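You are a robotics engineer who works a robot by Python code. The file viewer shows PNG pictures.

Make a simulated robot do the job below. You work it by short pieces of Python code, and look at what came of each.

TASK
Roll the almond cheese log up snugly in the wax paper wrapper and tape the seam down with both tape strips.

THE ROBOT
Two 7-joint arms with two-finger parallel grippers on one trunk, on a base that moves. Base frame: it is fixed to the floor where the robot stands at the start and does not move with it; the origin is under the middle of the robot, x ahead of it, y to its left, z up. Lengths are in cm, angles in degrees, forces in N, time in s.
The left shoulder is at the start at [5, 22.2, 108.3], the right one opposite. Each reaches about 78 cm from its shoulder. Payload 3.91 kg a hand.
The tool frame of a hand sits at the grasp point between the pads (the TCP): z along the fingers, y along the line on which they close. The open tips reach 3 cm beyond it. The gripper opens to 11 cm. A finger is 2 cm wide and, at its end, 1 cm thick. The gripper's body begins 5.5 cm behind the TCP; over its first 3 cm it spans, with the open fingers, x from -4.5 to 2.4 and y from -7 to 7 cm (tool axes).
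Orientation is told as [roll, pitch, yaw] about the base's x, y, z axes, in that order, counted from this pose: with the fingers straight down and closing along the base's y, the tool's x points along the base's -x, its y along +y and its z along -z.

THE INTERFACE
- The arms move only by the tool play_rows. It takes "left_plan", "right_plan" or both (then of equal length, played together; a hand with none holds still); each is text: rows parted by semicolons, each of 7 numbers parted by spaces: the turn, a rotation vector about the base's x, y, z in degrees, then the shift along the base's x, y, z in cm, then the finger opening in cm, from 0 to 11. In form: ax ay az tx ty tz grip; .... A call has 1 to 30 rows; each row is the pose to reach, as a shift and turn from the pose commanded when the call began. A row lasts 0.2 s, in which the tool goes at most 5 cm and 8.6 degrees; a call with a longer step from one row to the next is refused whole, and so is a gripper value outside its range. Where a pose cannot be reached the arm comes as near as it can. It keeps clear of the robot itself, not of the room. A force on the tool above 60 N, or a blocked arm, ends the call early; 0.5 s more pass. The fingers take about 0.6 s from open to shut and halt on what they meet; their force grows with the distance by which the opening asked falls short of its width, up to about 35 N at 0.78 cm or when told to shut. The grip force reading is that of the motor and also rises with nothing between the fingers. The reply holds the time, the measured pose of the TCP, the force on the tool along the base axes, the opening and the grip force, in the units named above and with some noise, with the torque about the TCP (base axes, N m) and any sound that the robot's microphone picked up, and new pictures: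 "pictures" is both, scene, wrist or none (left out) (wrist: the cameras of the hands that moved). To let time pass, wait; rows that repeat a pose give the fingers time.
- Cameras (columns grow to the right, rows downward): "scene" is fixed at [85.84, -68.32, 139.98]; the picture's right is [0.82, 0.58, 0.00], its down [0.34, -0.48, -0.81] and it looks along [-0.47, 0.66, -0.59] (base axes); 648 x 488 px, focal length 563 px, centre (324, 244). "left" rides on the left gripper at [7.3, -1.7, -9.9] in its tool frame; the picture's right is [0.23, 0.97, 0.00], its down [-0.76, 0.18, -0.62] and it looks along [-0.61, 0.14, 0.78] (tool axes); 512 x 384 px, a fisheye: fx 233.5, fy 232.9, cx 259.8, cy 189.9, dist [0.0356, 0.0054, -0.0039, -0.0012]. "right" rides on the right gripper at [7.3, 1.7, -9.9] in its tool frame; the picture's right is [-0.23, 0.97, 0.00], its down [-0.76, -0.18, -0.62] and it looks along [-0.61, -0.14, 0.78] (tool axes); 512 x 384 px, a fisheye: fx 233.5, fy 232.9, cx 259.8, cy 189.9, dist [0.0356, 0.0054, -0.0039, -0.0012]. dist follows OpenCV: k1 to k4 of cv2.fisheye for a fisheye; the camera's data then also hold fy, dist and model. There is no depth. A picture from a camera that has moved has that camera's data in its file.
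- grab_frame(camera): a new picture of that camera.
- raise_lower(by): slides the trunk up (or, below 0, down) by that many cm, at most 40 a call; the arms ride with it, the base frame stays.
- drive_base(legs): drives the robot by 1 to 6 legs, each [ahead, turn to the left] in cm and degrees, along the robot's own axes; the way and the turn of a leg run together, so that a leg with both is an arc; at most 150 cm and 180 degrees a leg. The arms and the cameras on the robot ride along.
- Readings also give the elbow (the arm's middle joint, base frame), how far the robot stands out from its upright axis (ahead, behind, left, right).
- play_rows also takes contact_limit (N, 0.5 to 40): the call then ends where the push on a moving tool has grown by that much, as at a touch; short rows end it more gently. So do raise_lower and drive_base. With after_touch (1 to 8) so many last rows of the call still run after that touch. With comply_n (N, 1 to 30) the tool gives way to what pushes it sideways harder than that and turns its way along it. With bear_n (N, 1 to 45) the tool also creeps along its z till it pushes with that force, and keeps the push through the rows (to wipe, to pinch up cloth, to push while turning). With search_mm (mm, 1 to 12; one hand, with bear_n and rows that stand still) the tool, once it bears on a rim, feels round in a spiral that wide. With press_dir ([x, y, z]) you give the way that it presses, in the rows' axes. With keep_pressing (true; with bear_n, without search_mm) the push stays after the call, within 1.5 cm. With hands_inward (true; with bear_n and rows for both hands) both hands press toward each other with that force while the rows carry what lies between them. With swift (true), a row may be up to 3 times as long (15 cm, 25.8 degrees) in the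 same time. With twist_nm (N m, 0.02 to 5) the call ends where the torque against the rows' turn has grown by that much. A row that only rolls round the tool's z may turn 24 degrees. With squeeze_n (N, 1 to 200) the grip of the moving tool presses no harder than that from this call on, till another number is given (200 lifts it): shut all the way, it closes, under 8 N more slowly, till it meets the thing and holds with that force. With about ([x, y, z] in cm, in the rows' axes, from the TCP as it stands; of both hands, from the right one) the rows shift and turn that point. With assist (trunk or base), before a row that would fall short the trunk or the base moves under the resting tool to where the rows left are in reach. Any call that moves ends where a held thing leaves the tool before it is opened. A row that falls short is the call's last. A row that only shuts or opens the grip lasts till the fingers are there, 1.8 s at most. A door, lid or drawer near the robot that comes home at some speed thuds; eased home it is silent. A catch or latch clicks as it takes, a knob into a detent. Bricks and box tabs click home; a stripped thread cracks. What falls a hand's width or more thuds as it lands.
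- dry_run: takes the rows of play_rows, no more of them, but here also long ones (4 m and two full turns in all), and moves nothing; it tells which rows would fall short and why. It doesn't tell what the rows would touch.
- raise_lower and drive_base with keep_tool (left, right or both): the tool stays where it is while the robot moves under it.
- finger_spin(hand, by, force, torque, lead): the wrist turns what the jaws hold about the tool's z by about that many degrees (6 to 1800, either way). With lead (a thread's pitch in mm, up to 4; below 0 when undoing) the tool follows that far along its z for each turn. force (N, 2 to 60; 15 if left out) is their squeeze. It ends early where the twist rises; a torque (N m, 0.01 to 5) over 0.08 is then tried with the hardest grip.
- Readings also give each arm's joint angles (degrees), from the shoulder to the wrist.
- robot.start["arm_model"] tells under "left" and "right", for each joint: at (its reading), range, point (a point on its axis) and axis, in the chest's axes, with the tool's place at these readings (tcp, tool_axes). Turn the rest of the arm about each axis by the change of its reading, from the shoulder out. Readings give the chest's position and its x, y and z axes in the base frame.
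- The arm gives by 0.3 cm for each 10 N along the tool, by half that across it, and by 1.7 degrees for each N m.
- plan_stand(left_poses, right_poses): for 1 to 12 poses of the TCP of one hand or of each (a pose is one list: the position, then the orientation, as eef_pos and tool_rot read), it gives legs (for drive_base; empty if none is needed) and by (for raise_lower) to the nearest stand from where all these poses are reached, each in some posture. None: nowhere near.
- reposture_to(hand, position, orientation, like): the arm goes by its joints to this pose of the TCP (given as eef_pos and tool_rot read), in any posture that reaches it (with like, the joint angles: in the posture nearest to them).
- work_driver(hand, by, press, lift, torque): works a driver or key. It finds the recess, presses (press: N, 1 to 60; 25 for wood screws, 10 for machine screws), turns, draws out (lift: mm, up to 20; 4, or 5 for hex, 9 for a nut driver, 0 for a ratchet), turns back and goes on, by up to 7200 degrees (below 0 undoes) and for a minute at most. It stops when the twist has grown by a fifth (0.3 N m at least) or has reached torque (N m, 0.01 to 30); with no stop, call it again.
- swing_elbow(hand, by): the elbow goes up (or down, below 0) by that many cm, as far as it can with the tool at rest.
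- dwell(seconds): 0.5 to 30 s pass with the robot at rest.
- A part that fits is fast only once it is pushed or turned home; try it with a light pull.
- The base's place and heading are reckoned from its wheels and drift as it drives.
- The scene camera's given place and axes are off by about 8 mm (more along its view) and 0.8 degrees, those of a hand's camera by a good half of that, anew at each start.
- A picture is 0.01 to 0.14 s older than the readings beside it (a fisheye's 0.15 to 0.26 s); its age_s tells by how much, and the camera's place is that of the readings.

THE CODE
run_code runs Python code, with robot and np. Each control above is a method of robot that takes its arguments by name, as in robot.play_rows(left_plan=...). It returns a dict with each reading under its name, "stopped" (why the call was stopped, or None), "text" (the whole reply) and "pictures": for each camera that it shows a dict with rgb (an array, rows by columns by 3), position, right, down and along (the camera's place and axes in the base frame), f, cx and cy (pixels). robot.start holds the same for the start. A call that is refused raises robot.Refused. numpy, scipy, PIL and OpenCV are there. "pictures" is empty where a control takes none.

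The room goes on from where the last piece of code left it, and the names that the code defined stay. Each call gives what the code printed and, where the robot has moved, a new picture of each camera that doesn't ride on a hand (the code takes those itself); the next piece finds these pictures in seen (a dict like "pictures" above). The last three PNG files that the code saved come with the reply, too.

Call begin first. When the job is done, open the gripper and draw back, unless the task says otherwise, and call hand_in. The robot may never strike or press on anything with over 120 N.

Request:
begin()

```text
The code runs in /workdir/runs/start0.
clock: 0.0
left_eef_pos: [45.4, 10.71, 107.74]
left_tool_rot: [0.1, 0.1, 0.1]
left_wrist_force: [0.4, 0.1, 0.7]
left_ft_torque: [0.01, 0.02, 0.02]
left_finger_gap: 10.99
left_grip_force: 0.1
left_joint angles: [117.9, 27.0, -94.8, 85.1, -65.9, 99.9, -120.7]
left_elbow: [28.9, 33.6, 121.36]
right_eef_pos: [30.44, -15.55, 107.43]
right_tool_rot: [0.0, -0.1, 0.0]
right_wrist_force: [-1.0, 0.7, 0.2]
right_ft_torque: [-0.01, -0.02, -0.01]
right_finger_gap: 11.03
right_grip_force: 0.0
right_joint angles: [115.6, 46.6, -78.8, 121.9, -58.3, 104.6, -98.7]
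right_elbow: [24.58, -42.49, 118.11]
trunk travel left (down, up): [-32.5, 15.7]
robot x, y, heading: [0.13, 0.02, -0.2]
stands out: [50.0, 29.3, 40.3, 48.9]
chest position: [-0.04, -0.07, 108.4]
chest axes: [[1.0, 0.0, 0.0], [0.0, 1.0, 0.0], [0.0, 0.0, 1.0]]
at 0 s; pictures: scene
```

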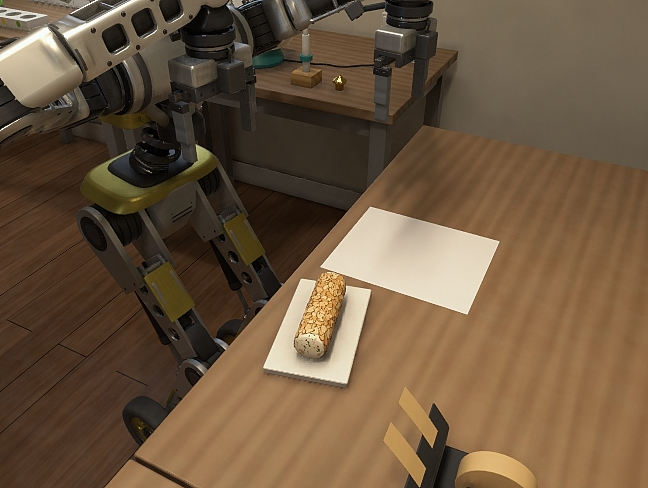

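```python
from PIL import Image
import cv2
print(robot.start.keys())
for k,v in robot.start.items():
    if k not in('pictures','text'): print(k,v)
def save(p,name,scale=1):
    im=Image.fromarray(p['rgb'])
    if scale!=1: im=im.resize((int(im.width*scale),int(im.height*scale)),Image.LANCZOS)
    im.save(name)
P={}
for c in ['scene','left','right']:
    r=robot.grab_frame(camera=c)
    p=r['pictures'][c]; P[c]=p
    print(c,{k:v for k,v in p.items() if k!='rgb'})
    save(p,c+'.png',2)
```

```text
dict_keys(['stopped', 'text', 'clock', 'left_eef_pos', 'left_tool_rot', 'left_wrist_force', 'left_ft_torque', 'left_finger_gap', 'left_grip_force', 'left_joint angles', 'left_elbow', 'right_eef_pos', 'right_tool_rot', 'right_wrist_force', 'right_ft_torque', 'right_finger_gap', 'right_grip_force', 'right_joint angles', 'right_elbow', 'trunk travel left (down, up)', 'robot x, y, heading', 'stands out', 'chest position', 'chest axes', 'pictures', 'arm_model'])
stopped None
clock 0.0
left_eef_pos [45.4, 10.71, 107.74]
left_tool_rot [0.1, 0.1, 0.1]
left_wrist_force [0.4, 0.1, 0.7]
left_ft_torque [0.01, 0.02, 0.02]
left_finger_gap 10.99
left_grip_force 0.1
left_joint angles [117.9, 27.0, -94.8, 85.1, -65.9, 99.9, -120.7]
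left_elbow [28.9, 33.6, 121.36]
right_eef_pos [30.44, -15.55, 107.43]
right_tool_rot [0.0, -0.1, 0.0]
right_wrist_force [-1.0, 0.7, 0.2]
right_ft_torque [-0.01, -0.02, -0.01]
right_finger_gap 11.03
right_grip_force 0.0
right_joint angles [115.6, 46.6, -78.8, 121.9, -58.3, 104.6, -98.7]
right_elbow [24.58, -42.49, 118.11]
trunk travel left (down, up) [-32.5, 15.7]
robot x, y, heading [0.13, 0.02, -0.2]
stands out [50.0, 29.3, 40.3, 48.9]
chest position [-0.04, -0.07, 108.4]
chest axes [[1.0, 0.0, 0.0], [0.0, 1.0, 0.0], [0.0, 0.0, 1.0]]
arm_model {'left': {'at': [117.86, 26.95, -94.78, 85.06, -65.85, 99.91, -120.71], 'range': [[-66.0, 170.0], [-23.0, 147.0], [-147.0, 147.0], [2.0, 144.0], [-164.0, 164.0], [-115.0, 115.0], [-172.0, 172.0]], 'point': [[5.0, 15.78, 0.0], [5.0, 22.22, 0.0], [12.04, 26.27, 3.72], [29.33, 33.94, 12.67], [35.47, 27.2, 15.07], [45.35, 10.63, 18.45], [45.36, 10.63, 12.95]], 'axis': [[0.0, -1.0, 0.0], [-0.4673, 0.0, 0.8841], [-0.7881, -0.4532, -0.4165], [0.4323, 0.0742, -0.8987], [-0.5045, 0.846, -0.1728], [0.8589, 0.5122, 0.0002], [-0.0006, 0.0005, 1.0]], 'slides': [False, False, False, False, False, False, False], 'tcp': [45.36, 10.62, -0.55], 'tool_axes': [[-1.0, -0.0019, -0.0006], [-0.0019, 1.0, -0.0005], [0.0006, -0.0005, -1.0]]}, 'right': {'at': [115.63, 46.63, -78.84, 121.95, -58.34, 104.65, -98.72], 'range': [[-66.0, 170.0], [-23.0, 147.0], [-147.0, 147.0], [2.0, 144.0], [-164.0, 164.0], [-115.0, 115.0], [-172.0, 172.0]], 'point': [[5.0, -15.78, 0.0], [5.0, -22.22, 0.0], [10.53, -28.71, 2.65], [24.54, -42.51, 9.81], [27.54, -34.22, 13.15], [30.42, -15.49, 18.1], [30.42, -15.49, 12.6]], 'axis': [[0.0, -1.0, 0.0], [0.4325, 0.0, -0.9016], [0.6191, -0.727, 0.297], [-0.5513, -0.133, 0.8237], [0.1469, 0.9563, 0.2527], [-0.9884, 0.1518, 0.0003], [-0.0003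, -0.0002, -1.0]], 'slides': [False, False, False, False, False, False, False], 'tcp': [30.41, -15.49, -0.9], 'tool_axes': [[-1.0, 0.0002, 0.0003], [0.0002, 1.0, -0.0002], [-0.0003, -0.0002, -1.0]]}}
scene {'position': array([ 85.84, -68.32, 139.98]), 'right': array([0.8162, 0.5778, 0.    ]), 'down': array([ 0.3406, -0.4811, -0.8078]), 'along': array([-0.4667,  0.6593, -0.5895]), 'f': 562.8, 'cx': 324.0, 'cy': 244.0, 'age_s': 0.033}
left {'position': array([ 38.08,   8.96, 117.59]), 'right': array([-2.278e-01,  9.737e-01, -8.000e-04]), 'down': array([0.7607, 0.1785, 0.624 ]), 'along': array([ 0.6078,  0.1415, -0.7814]), 'f': 233.5, 'cx': 259.8, 'cy': 189.9, 'fy': 232.9, 'dist': array([ 0.0356,  0.0054, -0.0039, -0.0012]), 'model': 'fisheye', 'age_s': 0.228}
right {'position': array([ 23.06, -13.95, 117.37]), 'right': array([ 0.2276,  0.9737, -0.    ]), 'down': array([ 0.7617, -0.178 ,  0.623 ]), 'along': array([ 0.6066, -0.1418, -0.7822]), 'f': 233.5, 'cx': 259.8, 'cy': 189.9, 'fy': 232.9, 'dist': array([ 0.0356,  0.0054, -0.0039, -0.0012]), 'model': 'fisheye', 'age_s': 0.226}
at 0 s; pictures: scene.png, left.png, right.png
```

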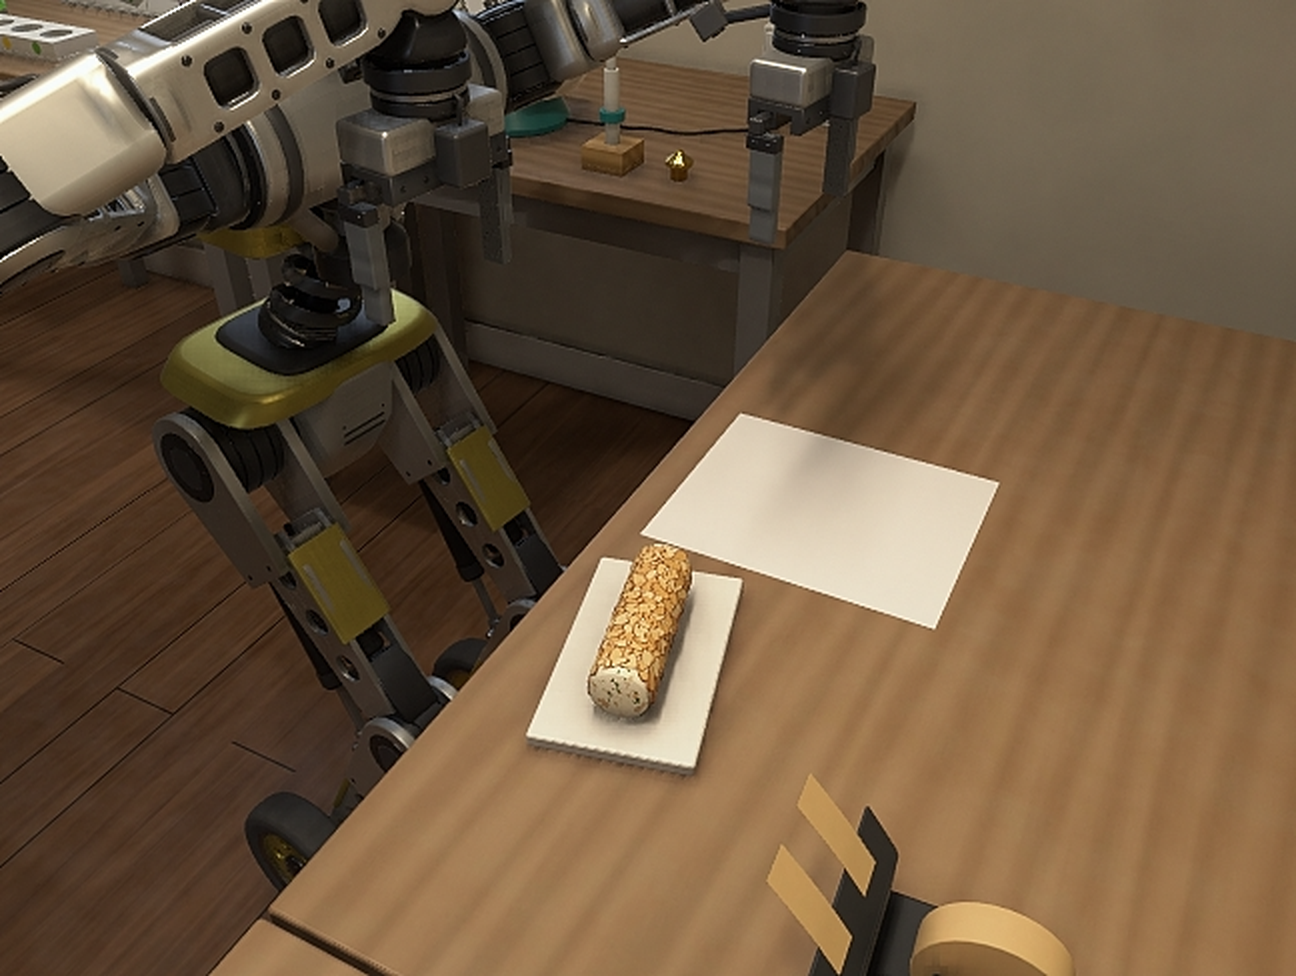

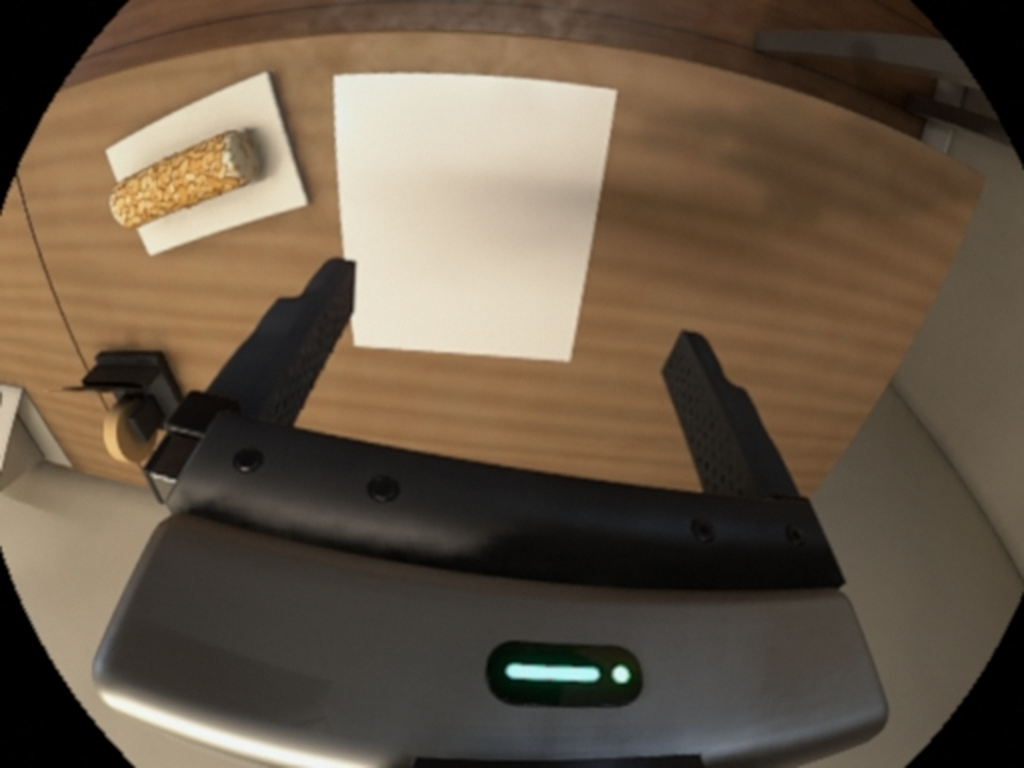

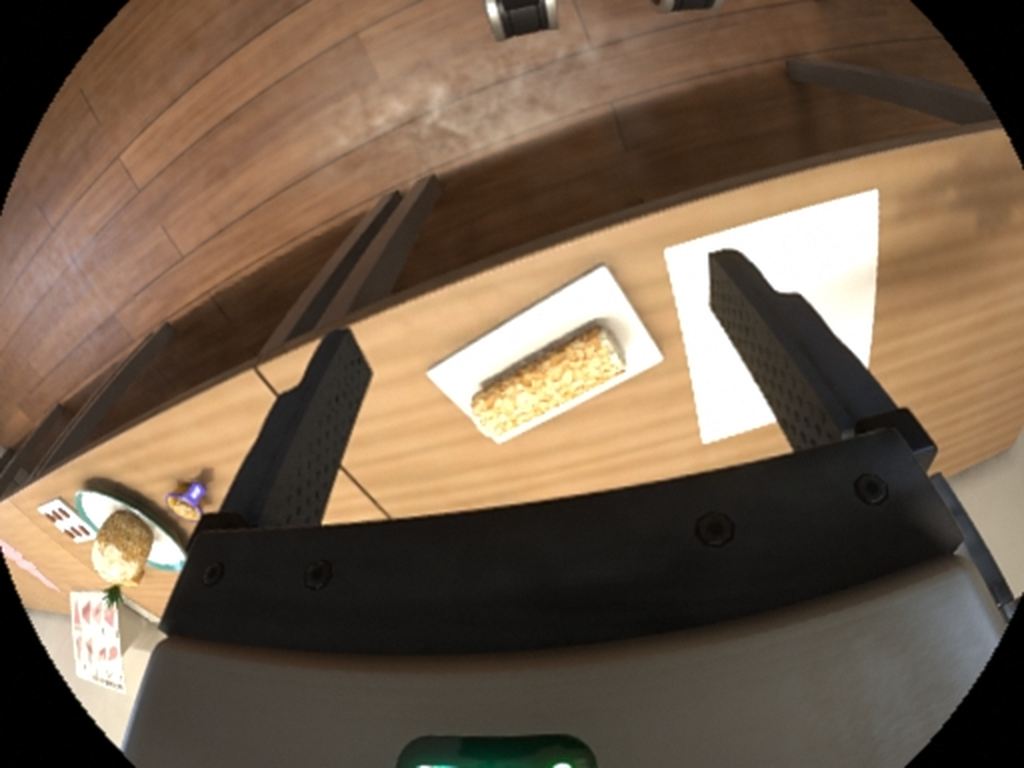

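```python
def ray(p,u,v):
    if p.get('model')=='fisheye':
        K=np.array([[p['f'],0,p['cx']],[0,p['fy'],p['cy']],[0,0,1]])
        x=(u-p['cx'])/p['f']; y=(v-p['cy'])/p['fy']
        rd=np.hypot(x,y); k=p['dist']; th=rd
        for _ in range(20):
            f=th*(1+k[0]*th**2+k[1]*th**4+k[2]*th**6+k[3]*th**8)-rd
            df=1+3*k[0]*th**2+5*k[1]*th**4+7*k[2]*th**6+9*k[3]*th**8
            th-=f/df
        s=np.sin(th)/max(rd,1e-9)
        d=np.array([x*s,y*s,np.cos(th)])
    else:
        d=np.array([(u-p['cx'])/p['f'],(v-p['cy'])/p['f'],1])
    w=d[0]*np.array(p['right'])+d[1]*np.array(p['down'])+d[2]*np.array(p['along'])
    return np.array(p['position'],float),w/np.linalg.norm(w)
def proj(p,X):
    X=np.atleast_2d(np.array(X,float))-p['position']
    c=np.stack([X@p['right'],X@p['down'],X@p['along']],1)
    if p.get('model')=='fisheye':
        r=np.hypot(c[:,0],c[:,1]); th=np.arctan2(r,c[:,2]); k=p['dist']
        rd=th*(1+k[0]*th**2+k[1]*th**4+k[2]*th**6+k[3]*th**8)
        s=rd/np.maximum(r,1e-9)
        return np.stack([p['cx']+p['f']*c[:,0]*s,p['cy']+p['fy']*c[:,1]*s],1)
    return np.stack([p['cx']+p['f']*c[:,0]/c[:,2],p['cy']+p['f']*c[:,1]/c[:,2]],1)
def onz(p,u,v,z):
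    o,d=ray(p,u,v); return o+d*(z-o[2])/d[2]
def tri(obs):
    A=np.zeros((3,3));b=np.zeros(3);R=[]
    for p,u,v in obs:
        o,d=ray(p,u,v);M=np.eye(3)-np.outer(d,d);A+=M;b+=M@o;R.append((o,M))
    X=np.linalg.solve(A,b)
    return X,[round(float(np.linalg.norm(M@(X-o))),2) for o,M in R]
np.set_printoptions(precision=2,suppress=True,linewidth=150)
S,L,Rr=P['scene'],P['left'],P['right']
pts={'pap near-left(+y)':[(S,741/2,414/2),(L,616/2,91/2),(Rr,878/2,190/2)],
'pap near-right':[(S,641/2,534/2),(L,334/2,75/2),(Rr,665/2,249/2)],
'pap far-right':[(S,935/2,628/2),(L,355/2,345/2),(Rr,703/2,443/2)],
'pap far-left':[(S,999/2,483/2),(L,570/2,360/2)],
'board nl':[(S,602/2,558/2),(L,268/2,72/2),(Rr,605/2,265/2)],
'board fl':[(S,742/2,578/2),(L,306/2,204/2),(Rr,662/2,358/2)],
'board nr':[(S,527/2,736/2),(L,106/2,152/2),(Rr,427/2,373/2)],
'board fr':[(S,694/2,767/2),(L,151/2,254/2),(Rr,499/2,443/2)],
}
for k,o in pts.items(): print(k,*tri(o))
```

```text
pap near-left(+y) [37.91 16.83 79.02] [0.8, 0.58, 0.87]
pap near-right [41.13 -5.26 78.86] [0.6, 0.36, 0.5]
pap far-right [66.99 -1.61 79.3 ] [0.77, 0.21, 0.63]
pap far-left [63.82 19.99 79.02] [0.54, 0.54]
board nl [ 41.17 -10.85  79.8 ] [0.61, 0.35, 0.37]
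board fl [52.17 -6.5  80.24] [0.64, 0.31, 0.44]
board nr [ 48.82 -29.73  80.01] [0.47, 0.38, 0.16]
board fr [ 59.77 -25.16  80.18] [0.58, 0.33, 0.48]
at 0 s; pictures: none, as the robot has not moved
```

```python
from scipy.spatial.transform import Rotation as Rot, Slerp
R0=np.diag([-1.,1,-1])
def rpy2R(rpy): return Rot.from_euler('xyz',rpy,degrees=True).as_matrix()@R0
def R2rpy(R): return Rot.from_matrix(R@R0.T).as_euler('xyz',degrees=True)
ST={'last':robot.start}
GR={'left':11.0,'right':11.0}
def upd(r):
    ST['last']=r; return r
def pose(h):
    r=ST['last']; return np.array(r[h+'_eef_pos'],float),rpy2R(r[h+'_tool_rot'])
def show(r=None,hs=('left','right')):
    r=r or ST['last']
    for h in hs:
        print(h,'pos',r[h+'_eef_pos'],'rot',r[h+'_tool_rot'],'F',r[h+'_wrist_force'],'T',r[h+'_ft_torque'],'gap',r[h+'_finger_gap'],'gf',r[h+'_grip_force'],'q',r[h+'_joint angles'])
    if r['stopped']: print('STOPPED:',r['stopped'])
    for l in r['text'].split('\n'):
        if 'sound' in l.lower() or 'hear' in l.lower() or 'short' in l.lower(): print('  >>',l)
def asR(o):
    o=np.array(o,float); return o if o.shape==(3,3) else rpy2R(o)
def interp(p0,Ra,g0,p1,Rb,g1,step,ang,n=None):
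    rv=Rot.from_matrix(Rb@Ra.T).as_rotvec()
    if n is None: n=max(1,int(np.ceil(max(np.linalg.norm(p1-p0)/step,np.degrees(np.linalg.norm(rv))/ang))))
    return [(p0+(p1-p0)*i/n,Rot.from_rotvec(rv*i/n).as_matrix()@Ra,g0+(g1-g0)*i/n) for i in range(1,n+1)]
def rows_txt(seq,p0,Ra):
    out=[]
    for p,R,g in seq:
        rv=np.degrees(Rot.from_matrix(R@Ra.T).as_rotvec()); d=p-p0
        out.append(' '.join('%.3f'%x for x in [*rv,*d,min(11,max(0,g))]))
    return '; '.join(out)
CMD={h:pose(h) for h in GR}
def resync(h): CMD[h]=pose(h)
def play(seqs,pictures='none',**kw):
    # seqs: dict hand -> list of (pos,R,grip), absolute
    n=max(len(s) for s in seqs.values())
    seqs={h:list(s)+[s[-1]]*(n-len(s)) for h,s in seqs.items()}
    for i in range(0,n,30):
        a={}
        for h,s in seqs.items():
            a[h+'_plan']=rows_txt(s[i:i+30],*CMD[h])
        if pictures!='none': a['pictures']=pictures
        r=upd(robot.play_rows(**a,**kw))
        for h,s in seqs.items():
            e=s[i:i+30][-1]; CMD[h]=(e[0].copy(),e[1].copy()); GR[h]=e[2]
            if r['stopped'] or 'bear_n' in kw or 'comply_n' in kw: resync(h)
            elif np.linalg.norm(pose(h)[0]-e[0])>0.6: print('!! off',h,pose(h)[0]-e[0])
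        if r['stopped']:
            print('STOPPED:',r['stopped']); break
    return r
def seq_to(h,wps,step=3.0,ang=7.0):
    p,R=CMD[h]; g=GR[h]; out=[]
    for w in wps:
        p1=p if w[0] is None else np.array(w[0],float)
        R1=R if len(w)<2 or w[1] is None else asR(w[1])
        g1=g if len(w)<3 or w[2] is None else w[2]
        out+=interp(p,R,g,p1,R1,g1,step,ang); p,R,g=p1,R1,g1
    return out
def go(h,p=None,o=None,g=None,step=3.0,ang=7.0,**kw):
    return play({h:seq_to(h,[(p,o,g)],step,ang)},**kw)
def dry(h,wps):
    s=seq_to(h,wps,40,60)
    r=robot.dry_run(**{h+'_plan':rows_txt(s,*CMD[h])}); print(r['text'])
def grab(c,name=None,scale=2,crop=None):
    p=robot.grab_frame(camera=c)['pictures'][c]
    if name:
        im=Image.fromarray(p['rgb'])
        if crop: im=im.crop(crop)
        im.resize((int(im.width*scale),int(im.height*scale)),Image.BICUBIC).save(name)
    return p
for uv in [(847/2,252/2),(270/2,915/2)]: print('table edge',onz(S,*uv,79))
print('tape', tri([(S,805/2,788/2),(L,66/2,388/2)]))
dry('right',[([58,-30,104],[0,0,20])])
```

```text
table edge [28.68 56.84 79.  ]
table edge [ 44.21 -49.07  79.  ]
tape (array([ 70.06, -31.53,  91.56]), [0.02, 0.02])
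right hand would fall short: row 1 (row 1: joint 7 at its end (1 is at the shoulder); short by 3.3 cm and 2.0 degrees; another posture of the arm reaches the last pose; with assist the robot looks for a place from which the rows are in reach)
at 0 s; pictures: scene
```

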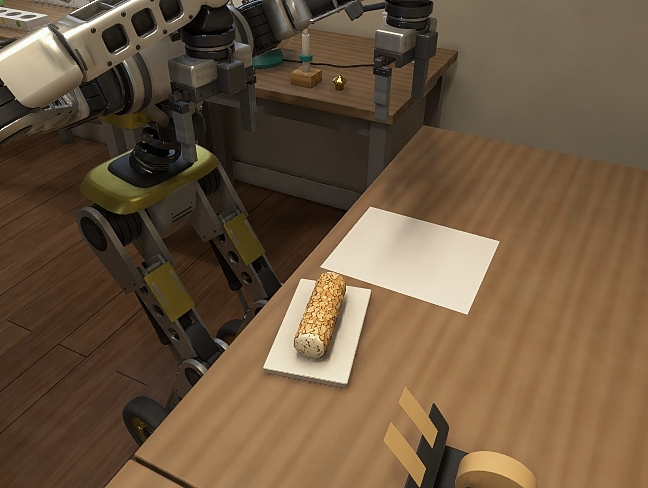

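```python
AM=robot.start['arm_model']
def chest():
    r=ST['last']; return np.array(r['chest position'],float),np.array(r['chest axes'],float).T
def fk(h,q,ch=None,links=False):
    m=AM[h]; R=np.eye(3); t=np.zeros(3); pts=[]; axs=[]
    for i in range(7):
        a=np.array(m['axis'][i]); a/=np.linalg.norm(a); p=np.array(m['point'][i])
        pts.append(R@p+t); axs.append(R@a)
        Ri=Rot.from_rotvec(a*np.radians(q[i]-m['at'][i])).as_matrix()
        t=R@(p-Ri@p)+t; R=R@Ri
    cp,cR=ch or chest()
    P_=cR@(R@np.array(m['tcp'])+t)+cp; Rt=cR@R@np.array(m['tool_axes']).T
    if links: return P_,Rt,np.array([cR@x+cp for x in pts]),np.array([cR@x for x in axs])
    return P_,Rt
from scipy.optimize import least_squares
def ik(h,p,R,q0,ch=None,w=0.02):
    rng=np.array(AM[h]['range']); lo,hi=rng[:,0]+2,rng[:,1]-2
    q0=np.clip(q0,lo+.1,hi-.1)
    def f(q):
        a,b=fk(h,q,ch); return np.r_[a-p,np.degrees(Rot.from_matrix(b@R.T).as_rotvec())*.5,w*.1*(q-q0)]
    s=least_squares(f,q0,bounds=(lo,hi),max_nfev=60); return s.x,np.linalg.norm(s.fun[:6])
print(fk('right',robot.start['right_joint angles']))
dry('right',[([52,-26,104],[0,0,-10])])
r=go('right',[50,-24,104],[0,0,-10]); show()
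R1=grab('right','r.png')
```

```text
(array([ 30.37, -15.52, 107.51]), array([[-1.,  0., -0.],
       [ 0.,  1.,  0.],
       [ 0.,  0., -1.]]))
every row is in reach
left pos [45.39, 10.7, 107.75] rot [0.1, 0.0, 0.1] F [-0.8, -0.5, -0.2] T [-0.01, -0.04, 0.0] gap 10.99 gf 0.2 q [117.9, 26.9, -94.8, 85.0, -65.8, 100.0, -120.7]
right pos [49.95, -24.18, 104.02] rot [0.0, 0.4, -10.1] F [0.5, -0.3, -0.4] T [-0.02, 0.02, 0.03] gap 11.03 gf 0.1 q [108.4, 41.4, -90.6, 79.9, -77.9, 104.0, -130.1]
at 2 s; pictures: scene, r.png
```

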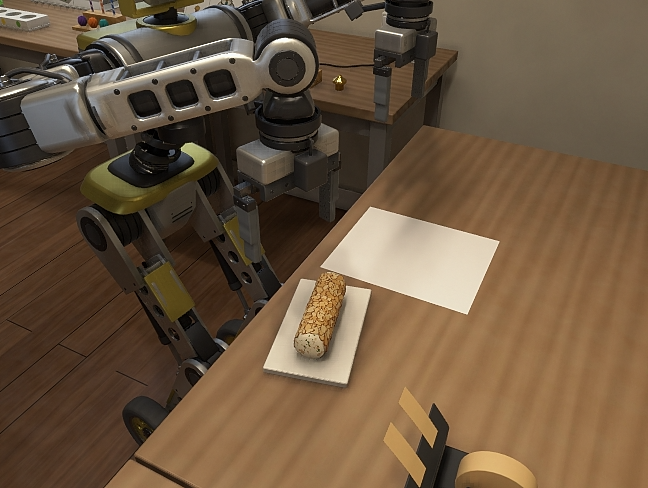

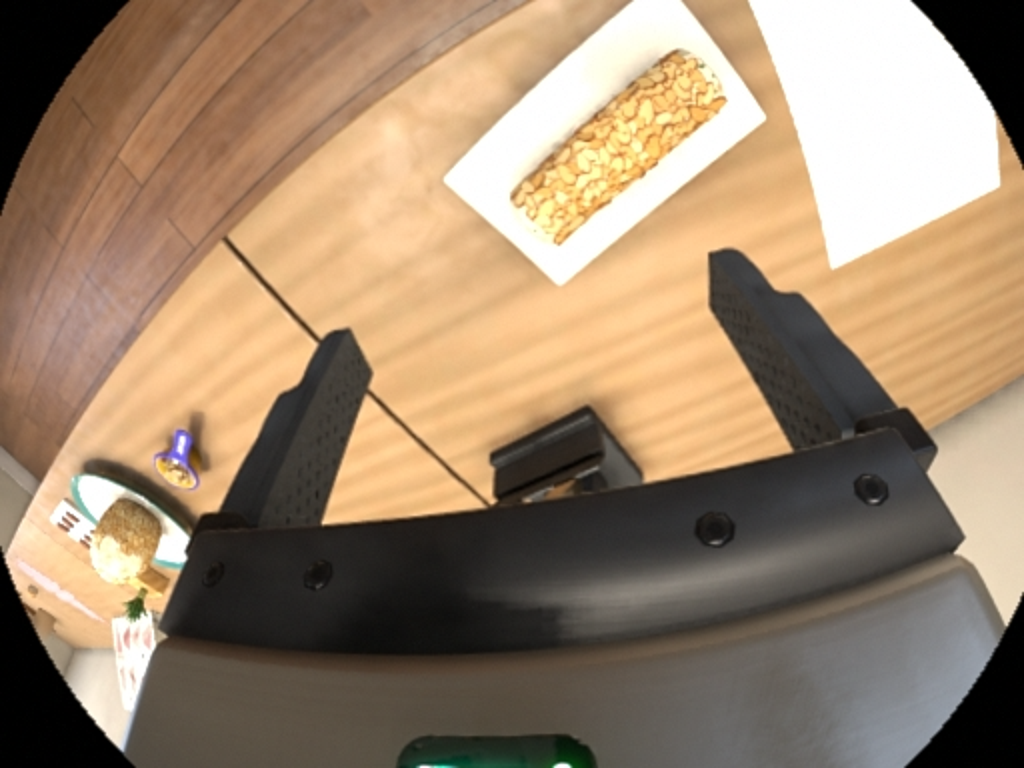

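```python
dry('right',[([58,-29,101],[0,-35,-10])])
r=go('right',[58,-29,101],[0,-35,-10]); show()
R2=grab('right','r.png')
S2=grab('scene','s.png',5,(360,370,560,488))
```

```text
every row is in reach
left pos [45.41, 10.7, 107.76] rot [0.1, 0.1, 0.1] F [-0.1, -0.1, -0.3] T [-0.01, 0.01, -0.01] gap 10.99 gf 0.0 q [118.1, 26.8, -94.6, 84.7, -65.7, 100.2, -120.8]
right pos [58.06, -29.08, 100.98] rot [0.1, -35.1, -10.0] F [1.0, 0.0, -0.7] T [0.0, -0.02, -0.03] gap 11.03 gf 0.0 q [105.3, 51.8, -95.5, 92.6, -107.9, 74.0, -126.6]
at 4 s; pictures: scene, r.png, s.png
```

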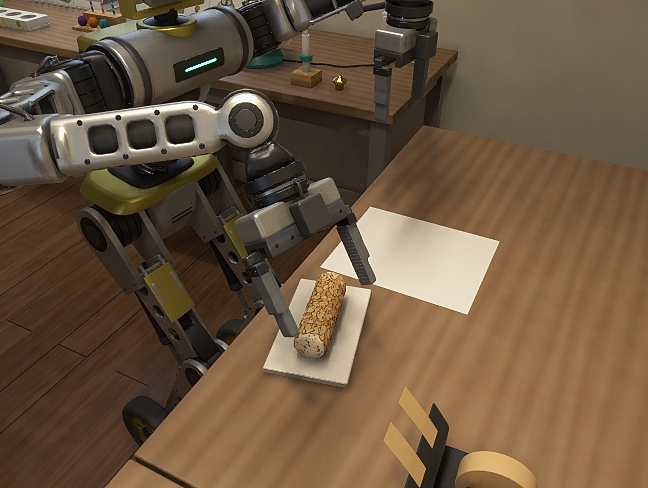

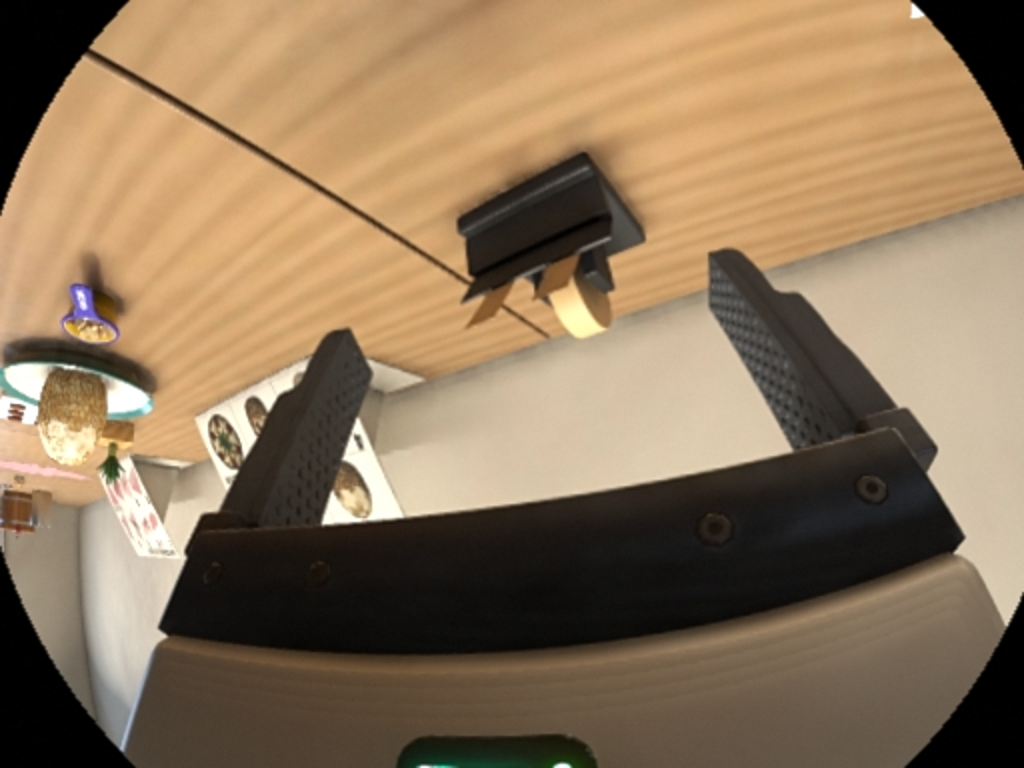

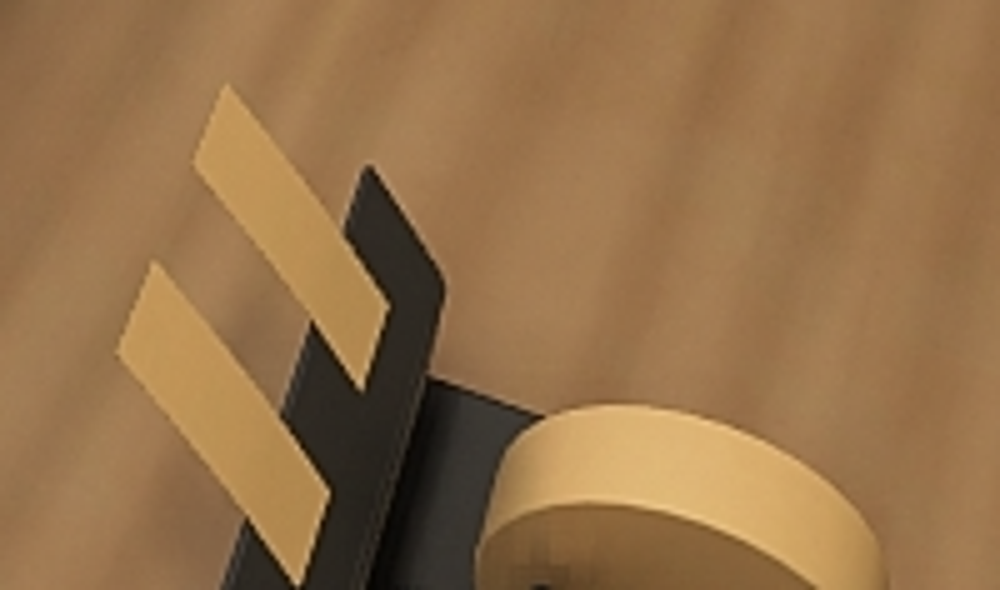

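```python
r=go('right',[45,-22,104],[0,0,-10])
r=upd(robot.drive_base(legs=[[0,8.4],[4,0]])); print(r['text'])
resync('left');resync('right')
```

```text
clock: 7.1
left_eef_pos: [47.28, 17.71, 107.76]
left_tool_rot: [-0.1, 0.0, 8.5]
left_wrist_force: [0.1, 0.0, 0.2]
left_ft_torque: [-0.02, 0.04, -0.02]
left_finger_gap: 10.99
left_grip_force: 0.1
left_joint angles: [117.9, 27.0, -94.7, 85.1, -65.8, 100.0, -120.7]
left_elbow: [27.91, 38.51, 120.95]
right_eef_pos: [51.58, -14.63, 104.04]
right_tool_rot: [0.2, 0.1, -1.6]
right_wrist_force: [-0.5, 0.0, -0.5]
right_ft_torque: [-0.01, -0.01, -0.01]
right_finger_gap: 11.03
right_grip_force: 0.0
right_joint angles: [110.5, 46.2, -90.3, 94.8, -74.3, 103.0, -119.7]
right_elbow: [35.17, -37.59, 115.85]
trunk travel left (down, up): [-32.5, 15.8]
robot x, y, heading: [3.69, 0.56, 8.4]
stands out: [50.0, 29.3, 40.3, 48.6]
chest position: [3.99, 0.64, 108.25]
chest axes: [[0.9893, 0.1459, -0.0003], [-0.1459, 0.9893, 0.0], [0.0003, 0.0, 1.0]]
at 7 s; pictures: scene
```

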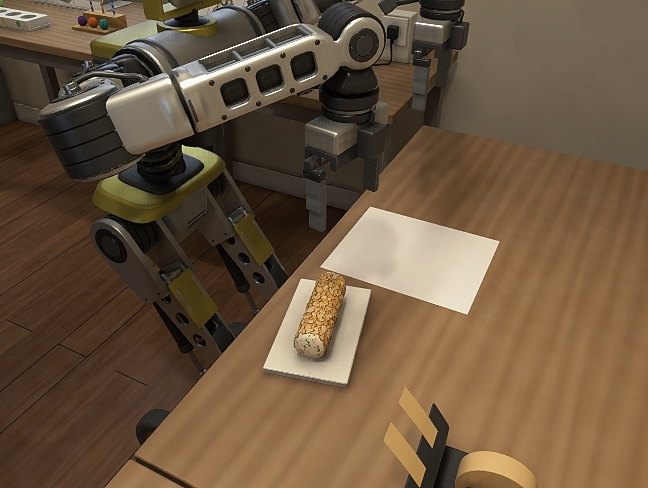

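```python
TH=8.3
RW=Rot.from_euler('z',TH,degrees=True).as_matrix()
def W(u,v,z): return RW@np.array([u,v,z],float)
def toW(p): return (RW.T@np.array(p,float).T).T
def WR(yaw=0,pitch=0,roll=0):
    # yaw about z first, then roll about u, then pitch about v (work axes)
    return RW@Rot.from_euler('y',pitch,degrees=True).as_matrix()@Rot.from_euler('x',roll,degrees=True).as_matrix()@Rot.from_euler('z',yaw,degrees=True).as_matrix()@R0
VIEWS=[]
def view(h):
    robot.dwell(seconds=0.5)
    r=upd(robot.grab_frame(camera=h)); p=r['pictures'][h]; p['hand']=h; p['tcp']=pose(h); VIEWS.append(p); return p
go('right',W(42,-30,104),WR(-20))
for w,o in [((50,4,108),WR(0,10)),((50,-2,106),WR(60,0,0)),((52,6,104),WR(110,0,-25)),((46,8,104),WR(40,0,-25))]:
    go('left',W(*w),o); view('left'); show(hs=['left'])
go('left',W(42,30,106),WR(60))
for w,o in [((50,-12,108),WR(-15,10)),((50,-10,106),WR(-60,0,10)),((52,-16,104),WR(-110,0,25)),((46,-16,102),WR(-50,0,25))]:
    go('right',W(*w),o); view('right'); show(hs=['right'])
def mosaic(ps,name,cols=2,scale=1):
    ims=[p['rgb'] if isinstance(p,dict) else p for p in ps]
    h=max(i.shape[0] for i in ims); w=max(i.shape[1] for i in ims); rows=(len(ims)+cols-1)//cols
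    M=np.zeros((h*rows,w*cols,3),np.uint8)
    for k,i in enumerate(ims): M[k//cols*h:k//cols*h+i.shape[0],k%cols*w:k%cols*w+i.shape[1]]=i
    im=Image.fromarray(M); im.resize((int(im.width*scale),int(im.height*scale)),Image.BICUBIC).save(name)
mosaic(VIEWS[:4],'a.png'); mosaic(VIEWS[4:],'b.png')
```

```text
Traceback (most recent call last):
  File "code7", line 15, in <module>
    go('left',W(*w),o); view('left'); show(hs=['left'])
                        ~~~~^^^^^^^^
  File "code7", line 12, in view
    r=upd(robot.grab_frame(camera=h)); p=r['pictures'][h]; p['hand']=h; p['tcp']=pose(h); VIEWS.append(p); return p
                                                                                 ~~~~^^^
  File "code3", line 13, in pose
    r=ST['last']; return np.array(r[h+'_eef_pos'],float),rpy2R(r[h+'_tool_rot'])
                                  ~^^^^^^^^^^^^^^
KeyError: 'left_eef_pos'
at 10 s; pictures: scene
```

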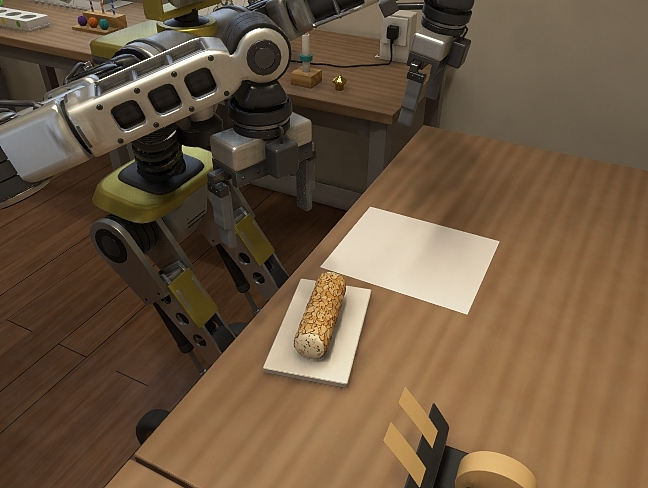

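```python
def view(h):
    upd(robot.dwell(seconds=0.5))
    p=robot.grab_frame(camera=h)['pictures'][h]; p['hand']=h; p['tcp']=pose(h); VIEWS.append(p); return p
def mosaic(ps,name,cols=2,scale=1):
    ims=[p['rgb'] if isinstance(p,dict) else p for p in ps]
    h=max(i.shape[0] for i in ims); w=max(i.shape[1] for i in ims); rows=(len(ims)+cols-1)//cols
    M=np.zeros((h*rows,w*cols,3),np.uint8)
    for k,i in enumerate(ims): M[k//cols*h:k//cols*h+i.shape[0],k%cols*w:k%cols*w+i.shape[1]]=i
    im=Image.fromarray(M); im.resize((int(im.width*scale),int(im.height*scale)),Image.BICUBIC).save(name)
upd(robot.dwell(seconds=0.5))
for w,o in [((50,4,108),WR(0,10)),((50,-2,106),WR(60,0,0)),((52,6,104),WR(110,0,-25)),((46,8,104),WR(40,0,-25))]:
    go('left',W(*w),o); view('left'); show(hs=['left'])
go('left',W(42,30,106),WR(60))
for w,o in [((50,-12,108),WR(-15,10)),((50,-10,106),WR(-60,0,10)),((52,-16,104),WR(-110,0,25)),((46,-16,102),WR(-50,0,25))]:
    go('right',W(*w),o); view('right'); show(hs=['right'])
mosaic(VIEWS[:4],'a.png'); mosaic(VIEWS[4:],'b.png')
```

```text
left pos [48.81, 11.14, 108.12] rot [0.2, 9.9, 8.2] F [-0.1, 0.7, 0.1] T [0.0, 0.01, 0.01] gap 10.99 gf 0.2 q [114.6, 11.2, -93.4, 65.6, -60.0, 106.7, -122.4]
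left pos [49.68, 5.18, 105.95] rot [0.1, 0.0, 68.3] F [0.1, 0.9, -0.3] T [0.02, -0.01, 0.02] gap 10.99 gf 0.0 q [119.5, 4.4, -101.8, 69.0, -59.3, 92.6, -57.9]
left pos [50.57, 13.34, 104.02] rot [9.2, 23.3, 120.0] F [-0.4, -0.1, -0.3] T [0.01, -0.02, 0.02] gap 10.99 gf 0.0 q [116.7, 30.4, -104.6, 85.4, -51.3, 72.1, -20.2]
left pos [44.2, 14.54, 104.07] rot [-19.4, 15.9, 45.8] F [-0.2, -0.2, 0.0] T [0.0, -0.02, 0.04] gap 10.99 gf 0.2 q [113.0, 40.9, -94.8, 102.6, -58.7, 74.5, -79.0]
right pos [51.13, -4.7, 108.05] rot [-2.6, 9.6, -7.1] F [-1.1, 0.7, 0.3] T [0.0, 0.0, 0.02] gap 11.03 gf 0.0 q [116.0, 24.5, -95.9, 74.6, -60.3, 107.2, -111.8]
right pos [51.02, -2.52, 105.96] rot [5.2, 8.5, -51.3] F [0.1, -0.5, 0.6] T [0.03, 0.0, 0.01] gap 11.03 gf 0.1 q [118.4, 31.1, -99.6, 87.6, -60.6, 88.1, -64.0]
right pos [53.83, -8.2, 104.05] rot [-9.0, 23.2, -103.6] F [0.4, -0.4, -0.1] T [0.01, -0.06, 0.0] gap 11.03 gf 0.2 q [117.9, 44.2, -106.2, 87.8, -51.9, 78.1, -29.5]
right pos [47.71, -9.19, 102.09] rot [16.7, 18.9, -38.9] F [-1.0, -0.6, -0.3] T [0.04, 0.01, -0.02] gap 11.03 gf 0.1 q [112.9, 54.2, -98.0, 105.4, -58.5, 77.3, -79.6]
at 31 s; pictures: scene, a.png, b.png
```

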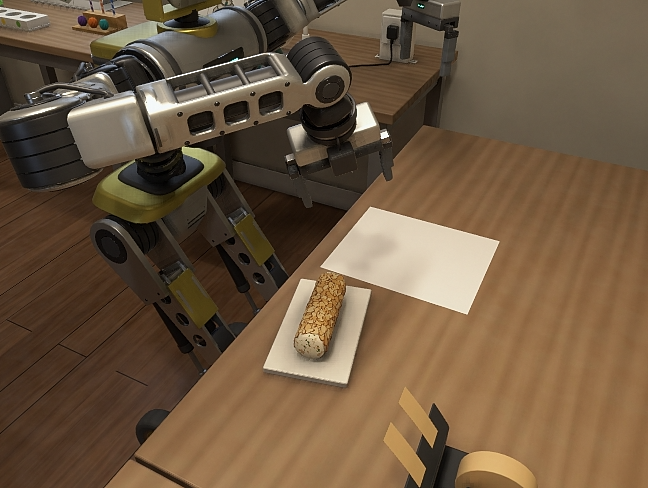

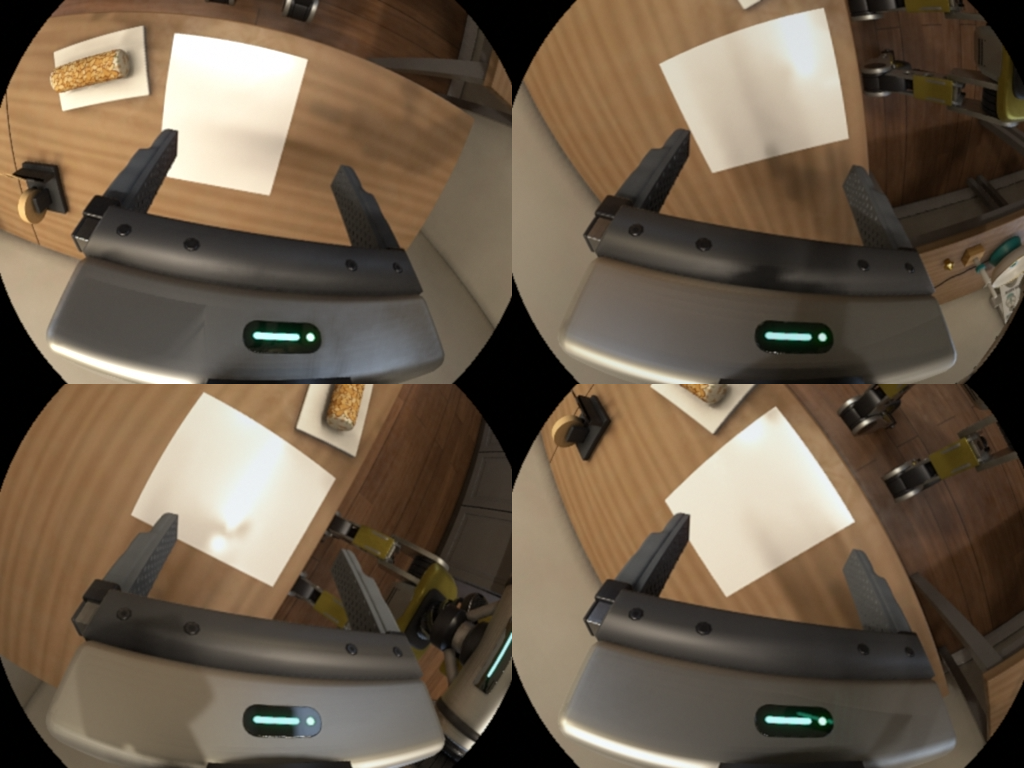

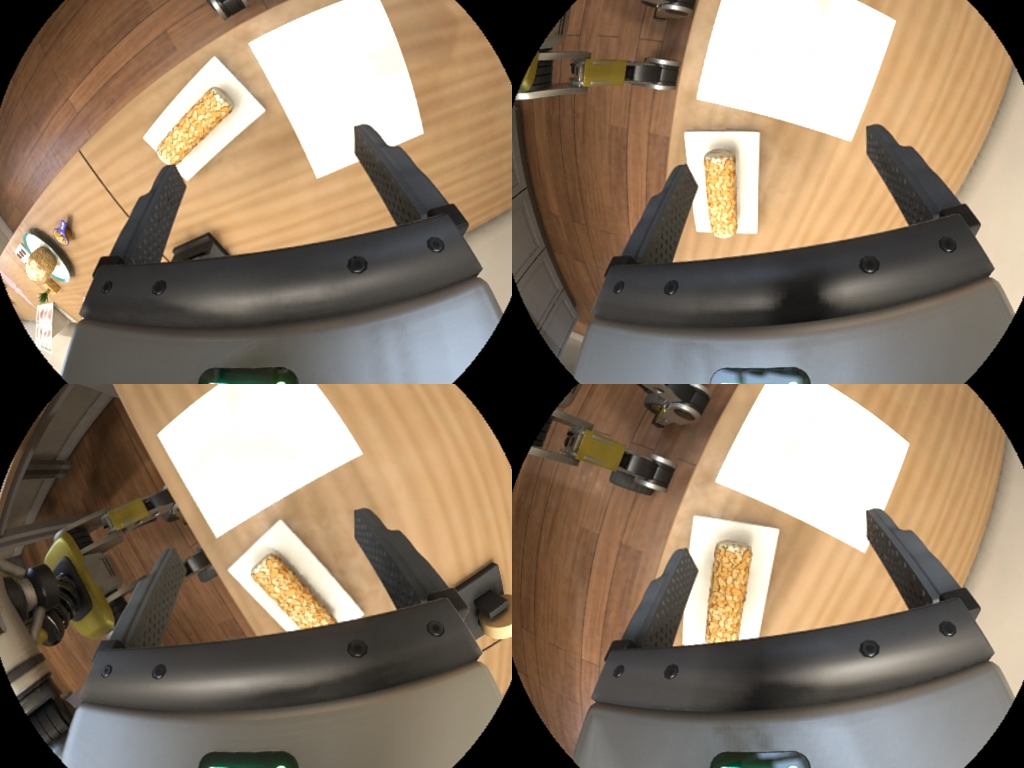

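```python
from scipy.ndimage import map_coordinates, gaussian_filter
CAL={c:np.zeros(6) for c in ['left','right','scene']}
def cal(p,c=None,x=None):
    c=c or p.get('hand','scene'); x=CAL[c] if x is None else x
    Rc=np.stack([p['right'],p['down'],p['along']],1); U,_,Vt=np.linalg.svd(Rc); Rc=U@Vt
    R2=Rc@Rot.from_rotvec(np.radians(x[3:])).as_matrix()
    q=dict(p); q['position']=np.array(p['position'])+Rc@x[:3]; q['right'],q['down'],q['along']=R2.T; return q
def rect(x):
    cx,cy,th,l,w,z=x; c,s=np.cos(np.radians(th)),np.sin(np.radians(th))
    return np.array([[cx+c*a*l/2-s*b*w/2,cy+s*a*l/2+c*b*w/2,z] for a,b in [(-1,-1),(1,-1),(1,1),(-1,1)]])
SC=grab('scene'); SC['hand']='scene'
allv=VIEWS[:8]+[SC]
xp=np.array([52.4,7.5,8.2,26,22,79.1]); xb=np.array([50.5,-18,22,12,20.3,80.1])
def meas(p,cs,rad):
    q=cal(p); B=gaussian_filter(p['rgb'][:,:,2].astype(float),0.6); out=[]
    ctr=proj(q,cs.mean(0))[0]
    for e in range(4):
        for t in np.linspace(.06,.94,14):
            X=cs[e]*(1-t)+cs[(e+1)%4]*t; d=(cs[(e+1)%4]-cs[e])*.01
            a,b=proj(q,[X,X+d]); tn=(b-a)/np.linalg.norm(b-a); n=np.array([-tn[1],tn[0]])
            if n@(a-ctr)<0: n=-n
            s=np.arange(-rad,rad+.01,.25); pts=a+s[:,None]*n
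            if pts.min()<2 or pts[:,0].max()>B.shape[1]-3 or pts[:,1].max()>B.shape[0]-3: continue
            v=map_coordinates(B,[pts[:,1],pts[:,0]],order=1); g=-np.gradient(v); k=g.argmax()
            if k<6 or k>len(s)-7: continue
            pin=(pts[k]-3*n).round().astype(int); po=(pts[k]+3*n).round().astype(int)
            try: ci=p['rgb'][pin[1],pin[0]].astype(int); co=p['rgb'][po[1],po[0]].astype(int)
            except: continue
            if ci[2]<130 or co[0]-co[2]<25 or ci[2]-co[2]<45: continue
            w=g[k-4:k+5]; out.append((e,t,a+n*(s[k-4:k+5]@w/w.sum()),n))
    return out
for it,rad in enumerate([12,8,5,4]):
    M=[(meas(p,rect(xp),rad),meas(p,rect(xb),rad)) for p in allv]
    def res(x):
        r=[]; cs=[rect(x[:6]),rect(x[6:12])]; C={'left':x[12:18],'right':x[18:24],'scene':x[24:30]}
        for p,m in zip(allv,M):
            q=cal(p,x=C[p['hand']])
            for j in range(2):
                if not m[j]: continue
                X=np.array([cs[j][e]*(1-t)+cs[j][(e+1)%4]*t for e,t,_,_ in m[j]])
                r.append((((proj(q,X)-np.array([a[2] for a in m[j]]))*np.array([a[3] for a in m[j]])).sum(1)-x[30+['left','right','scene'].index(p['hand'])])*(1 if j==0 else .5))
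        r.append(x[12:30]/np.array([.3]*3+[.4]*3+[.3]*3+[.4]*3+[.8]*3+[.8]*3)); r.append(x[30:]/.5)
        return np.concatenate(r)
    s=least_squares(res,np.r_[xp,xb,CAL['left'],CAL['right'],CAL['scene'],0,0,0],loss='soft_l1',f_scale=.7)
    xp,xb=s.x[:6],s.x[6:12]; CAL={'left':s.x[12:18],'right':s.x[18:24],'scene':s.x[24:30]}
    print(len(s.fun),np.median(abs(s.fun)),xp,xb,CAL,s.x[30:])
print(toW(rect(xp)))
```

```text
764 0.12572734739892022 [52.1   7.42  8.05 26.4  22.31 80.07] [ 49.91 -18.08  21.68  12.04  20.26  81.12] {'left': array([ 0.15,  0.22, -1.23,  0.15, -0.01, -0.07]), 'right': array([-0.32, -0.12,  0.37, -0.22,  0.03,  0.53]), 'scene': array([-0.15, -1.25, -1.08, -0.01,  0.21,  0.02])} [ 0.02 -0.05 -0.04]
771 0.12295563788530572 [52.1   7.43  8.1  26.41 22.33 80.08] [ 49.92 -18.09  21.71  12.05  20.28  81.13] {'left': array([ 0.15,  0.23, -1.26,  0.15,  0.  , -0.09]), 'right': array([-0.33, -0.1 ,  0.35, -0.22,  0.06,  0.51]), 'scene': array([-0.15, -1.28, -1.16, -0.03,  0.2 , -0.01])} [ 0.03 -0.05 -0.02]
773 0.12455773488148293 [52.1   7.43  8.07 26.41 22.33 80.08] [ 49.91 -18.08  21.69  12.06  20.26  81.13] {'left': array([ 0.17,  0.24, -1.25,  0.16, -0.02, -0.09]), 'right': array([-0.34, -0.11,  0.35, -0.22,  0.06,  0.54]), 'scene': array([-0.14, -1.28, -1.13, -0.02,  0.2 ,  0.02])} [ 0.03 -0.03 -0.01]
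779 0.12405985801793694 [52.1   7.43  8.08 26.41 22.32 80.08] [ 49.91 -18.07  21.69  12.05  20.25  81.12] {'left': array([ 0.16,  0.23, -1.24,  0.16, -0.01, -0.08]), 'right': array([-0.32, -0.12,  0.34, -0.23,  0.05,  0.53]), 'scene': array([-0.14, -1.3 , -1.13, -0.03,  0.2 ,  0.01])} [ 0.05 -0.05 -0.01]
[[ 39.38 -11.28  80.08]
 [ 65.79 -11.39  80.08]
 [ 65.87  10.94  80.08]
 [ 39.46  11.04  80.08]]
at 31 s; pictures: none, as the robot has not moved
```

```python
go('right',W(44,-28,102),WR(-70))
go('left',W(46,19,88),WR(90),0.0); show(hs=['left'])
go('left',W(46,19,84.5))
r=go('left',W(46,19,81.5),step=0.15,contact_limit=2.0); show(hs=['left']); print(r['text'])
r=upd(robot.dwell(seconds=1)); show(hs=['left'])
v=view('left'); save(v,'l.png',2)
go('left',W(46,19,88))
```

```text
left pos [42.64, 25.54, 87.89] rot [0.0, -0.1, 98.5] F [-0.4, 0.0, 0.4] T [-0.02, -0.01, 0.02] gap 0.01 gf 27.0 q [105.3, 45.9, -112.2, 109.3, -83.5, 76.3, -29.3]
STOPPED: stopped in row 12 (left hand): the force on the tool changed by as much as was asked; the commanded pose now lies on the row's line, as far along as the tool got
left pos [42.66, 25.43, 83.11] rot [-0.1, 0.0, 98.4] F [0.1, 0.1, 0.7] T [-0.02, -0.01, 0.02] gap 0.01 gf 27.3 q [101.0, 44.5, -116.0, 108.1, -88.1, 70.4, -28.5]
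STOPPED: stopped in row 12 (left hand): the force on the tool changed by as much as was asked; the commanded pose now lies on the row's line, as far along as the tool got
clock: 38.2
left_eef_pos: [42.66, 25.43, 83.11]
left_tool_rot: [-0.1, 0.0, 98.4]
left_wrist_force: [0.1, 0.1, 0.7]
left_ft_torque: [-0.02, -0.01, 0.02]
left_finger_gap: 0.01
left_grip_force: 27.3
left_joint angles: [101.0, 44.5, -116.0, 108.1, -88.1, 70.4, -28.5]
left_elbow: [24.63, 45.79, 111.68]
right_eef_pos: [47.51, -21.42, 102.08]
right_tool_rot: [0.0, -0.2, -61.8]
right_wrist_force: [0.8, 0.9, -0.6]
right_ft_torque: [0.0, -0.02, -0.02]
right_finger_gap: 11.03
right_grip_force: 0.1
right_joint angles: [122.1, 60.9, -104.9, 108.0, -71.4, 98.1, -63.5]
right_elbow: [29.53, -43.36, 116.35]
left joints allow a turn about the tool's z of: [140.0, -200.0]
trunk travel left (down, up): [-32.4, 15.9]
robot x, y, heading: [3.72, 0.56, 8.4]
stands out: [47.6, 29.3, 48.8, 54.0]
chest position: [3.91, 0.52, 108.13]
chest axes: [[0.9893, 0.146, 0.0], [-0.146, 0.9893, 0.0], [0.0, 0.0, 1.0]]
stopped in row 12 (left hand): the force on the tool changed by as much as was asked; the commanded pose now lies on the row's line, as far along as the tool got
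left pos [42.66, 25.42, 83.11] rot [-0.1, 0.0, 98.4] F [-0.7, -0.1, 0.3] T [-0.03, -0.01, -0.04] gap 0.01 gf 27.5 q [101.0, 44.5, -116.0, 108.1, -88.1, 70.4, -28.5]
at 40 s; pictures: scene, l.png
```

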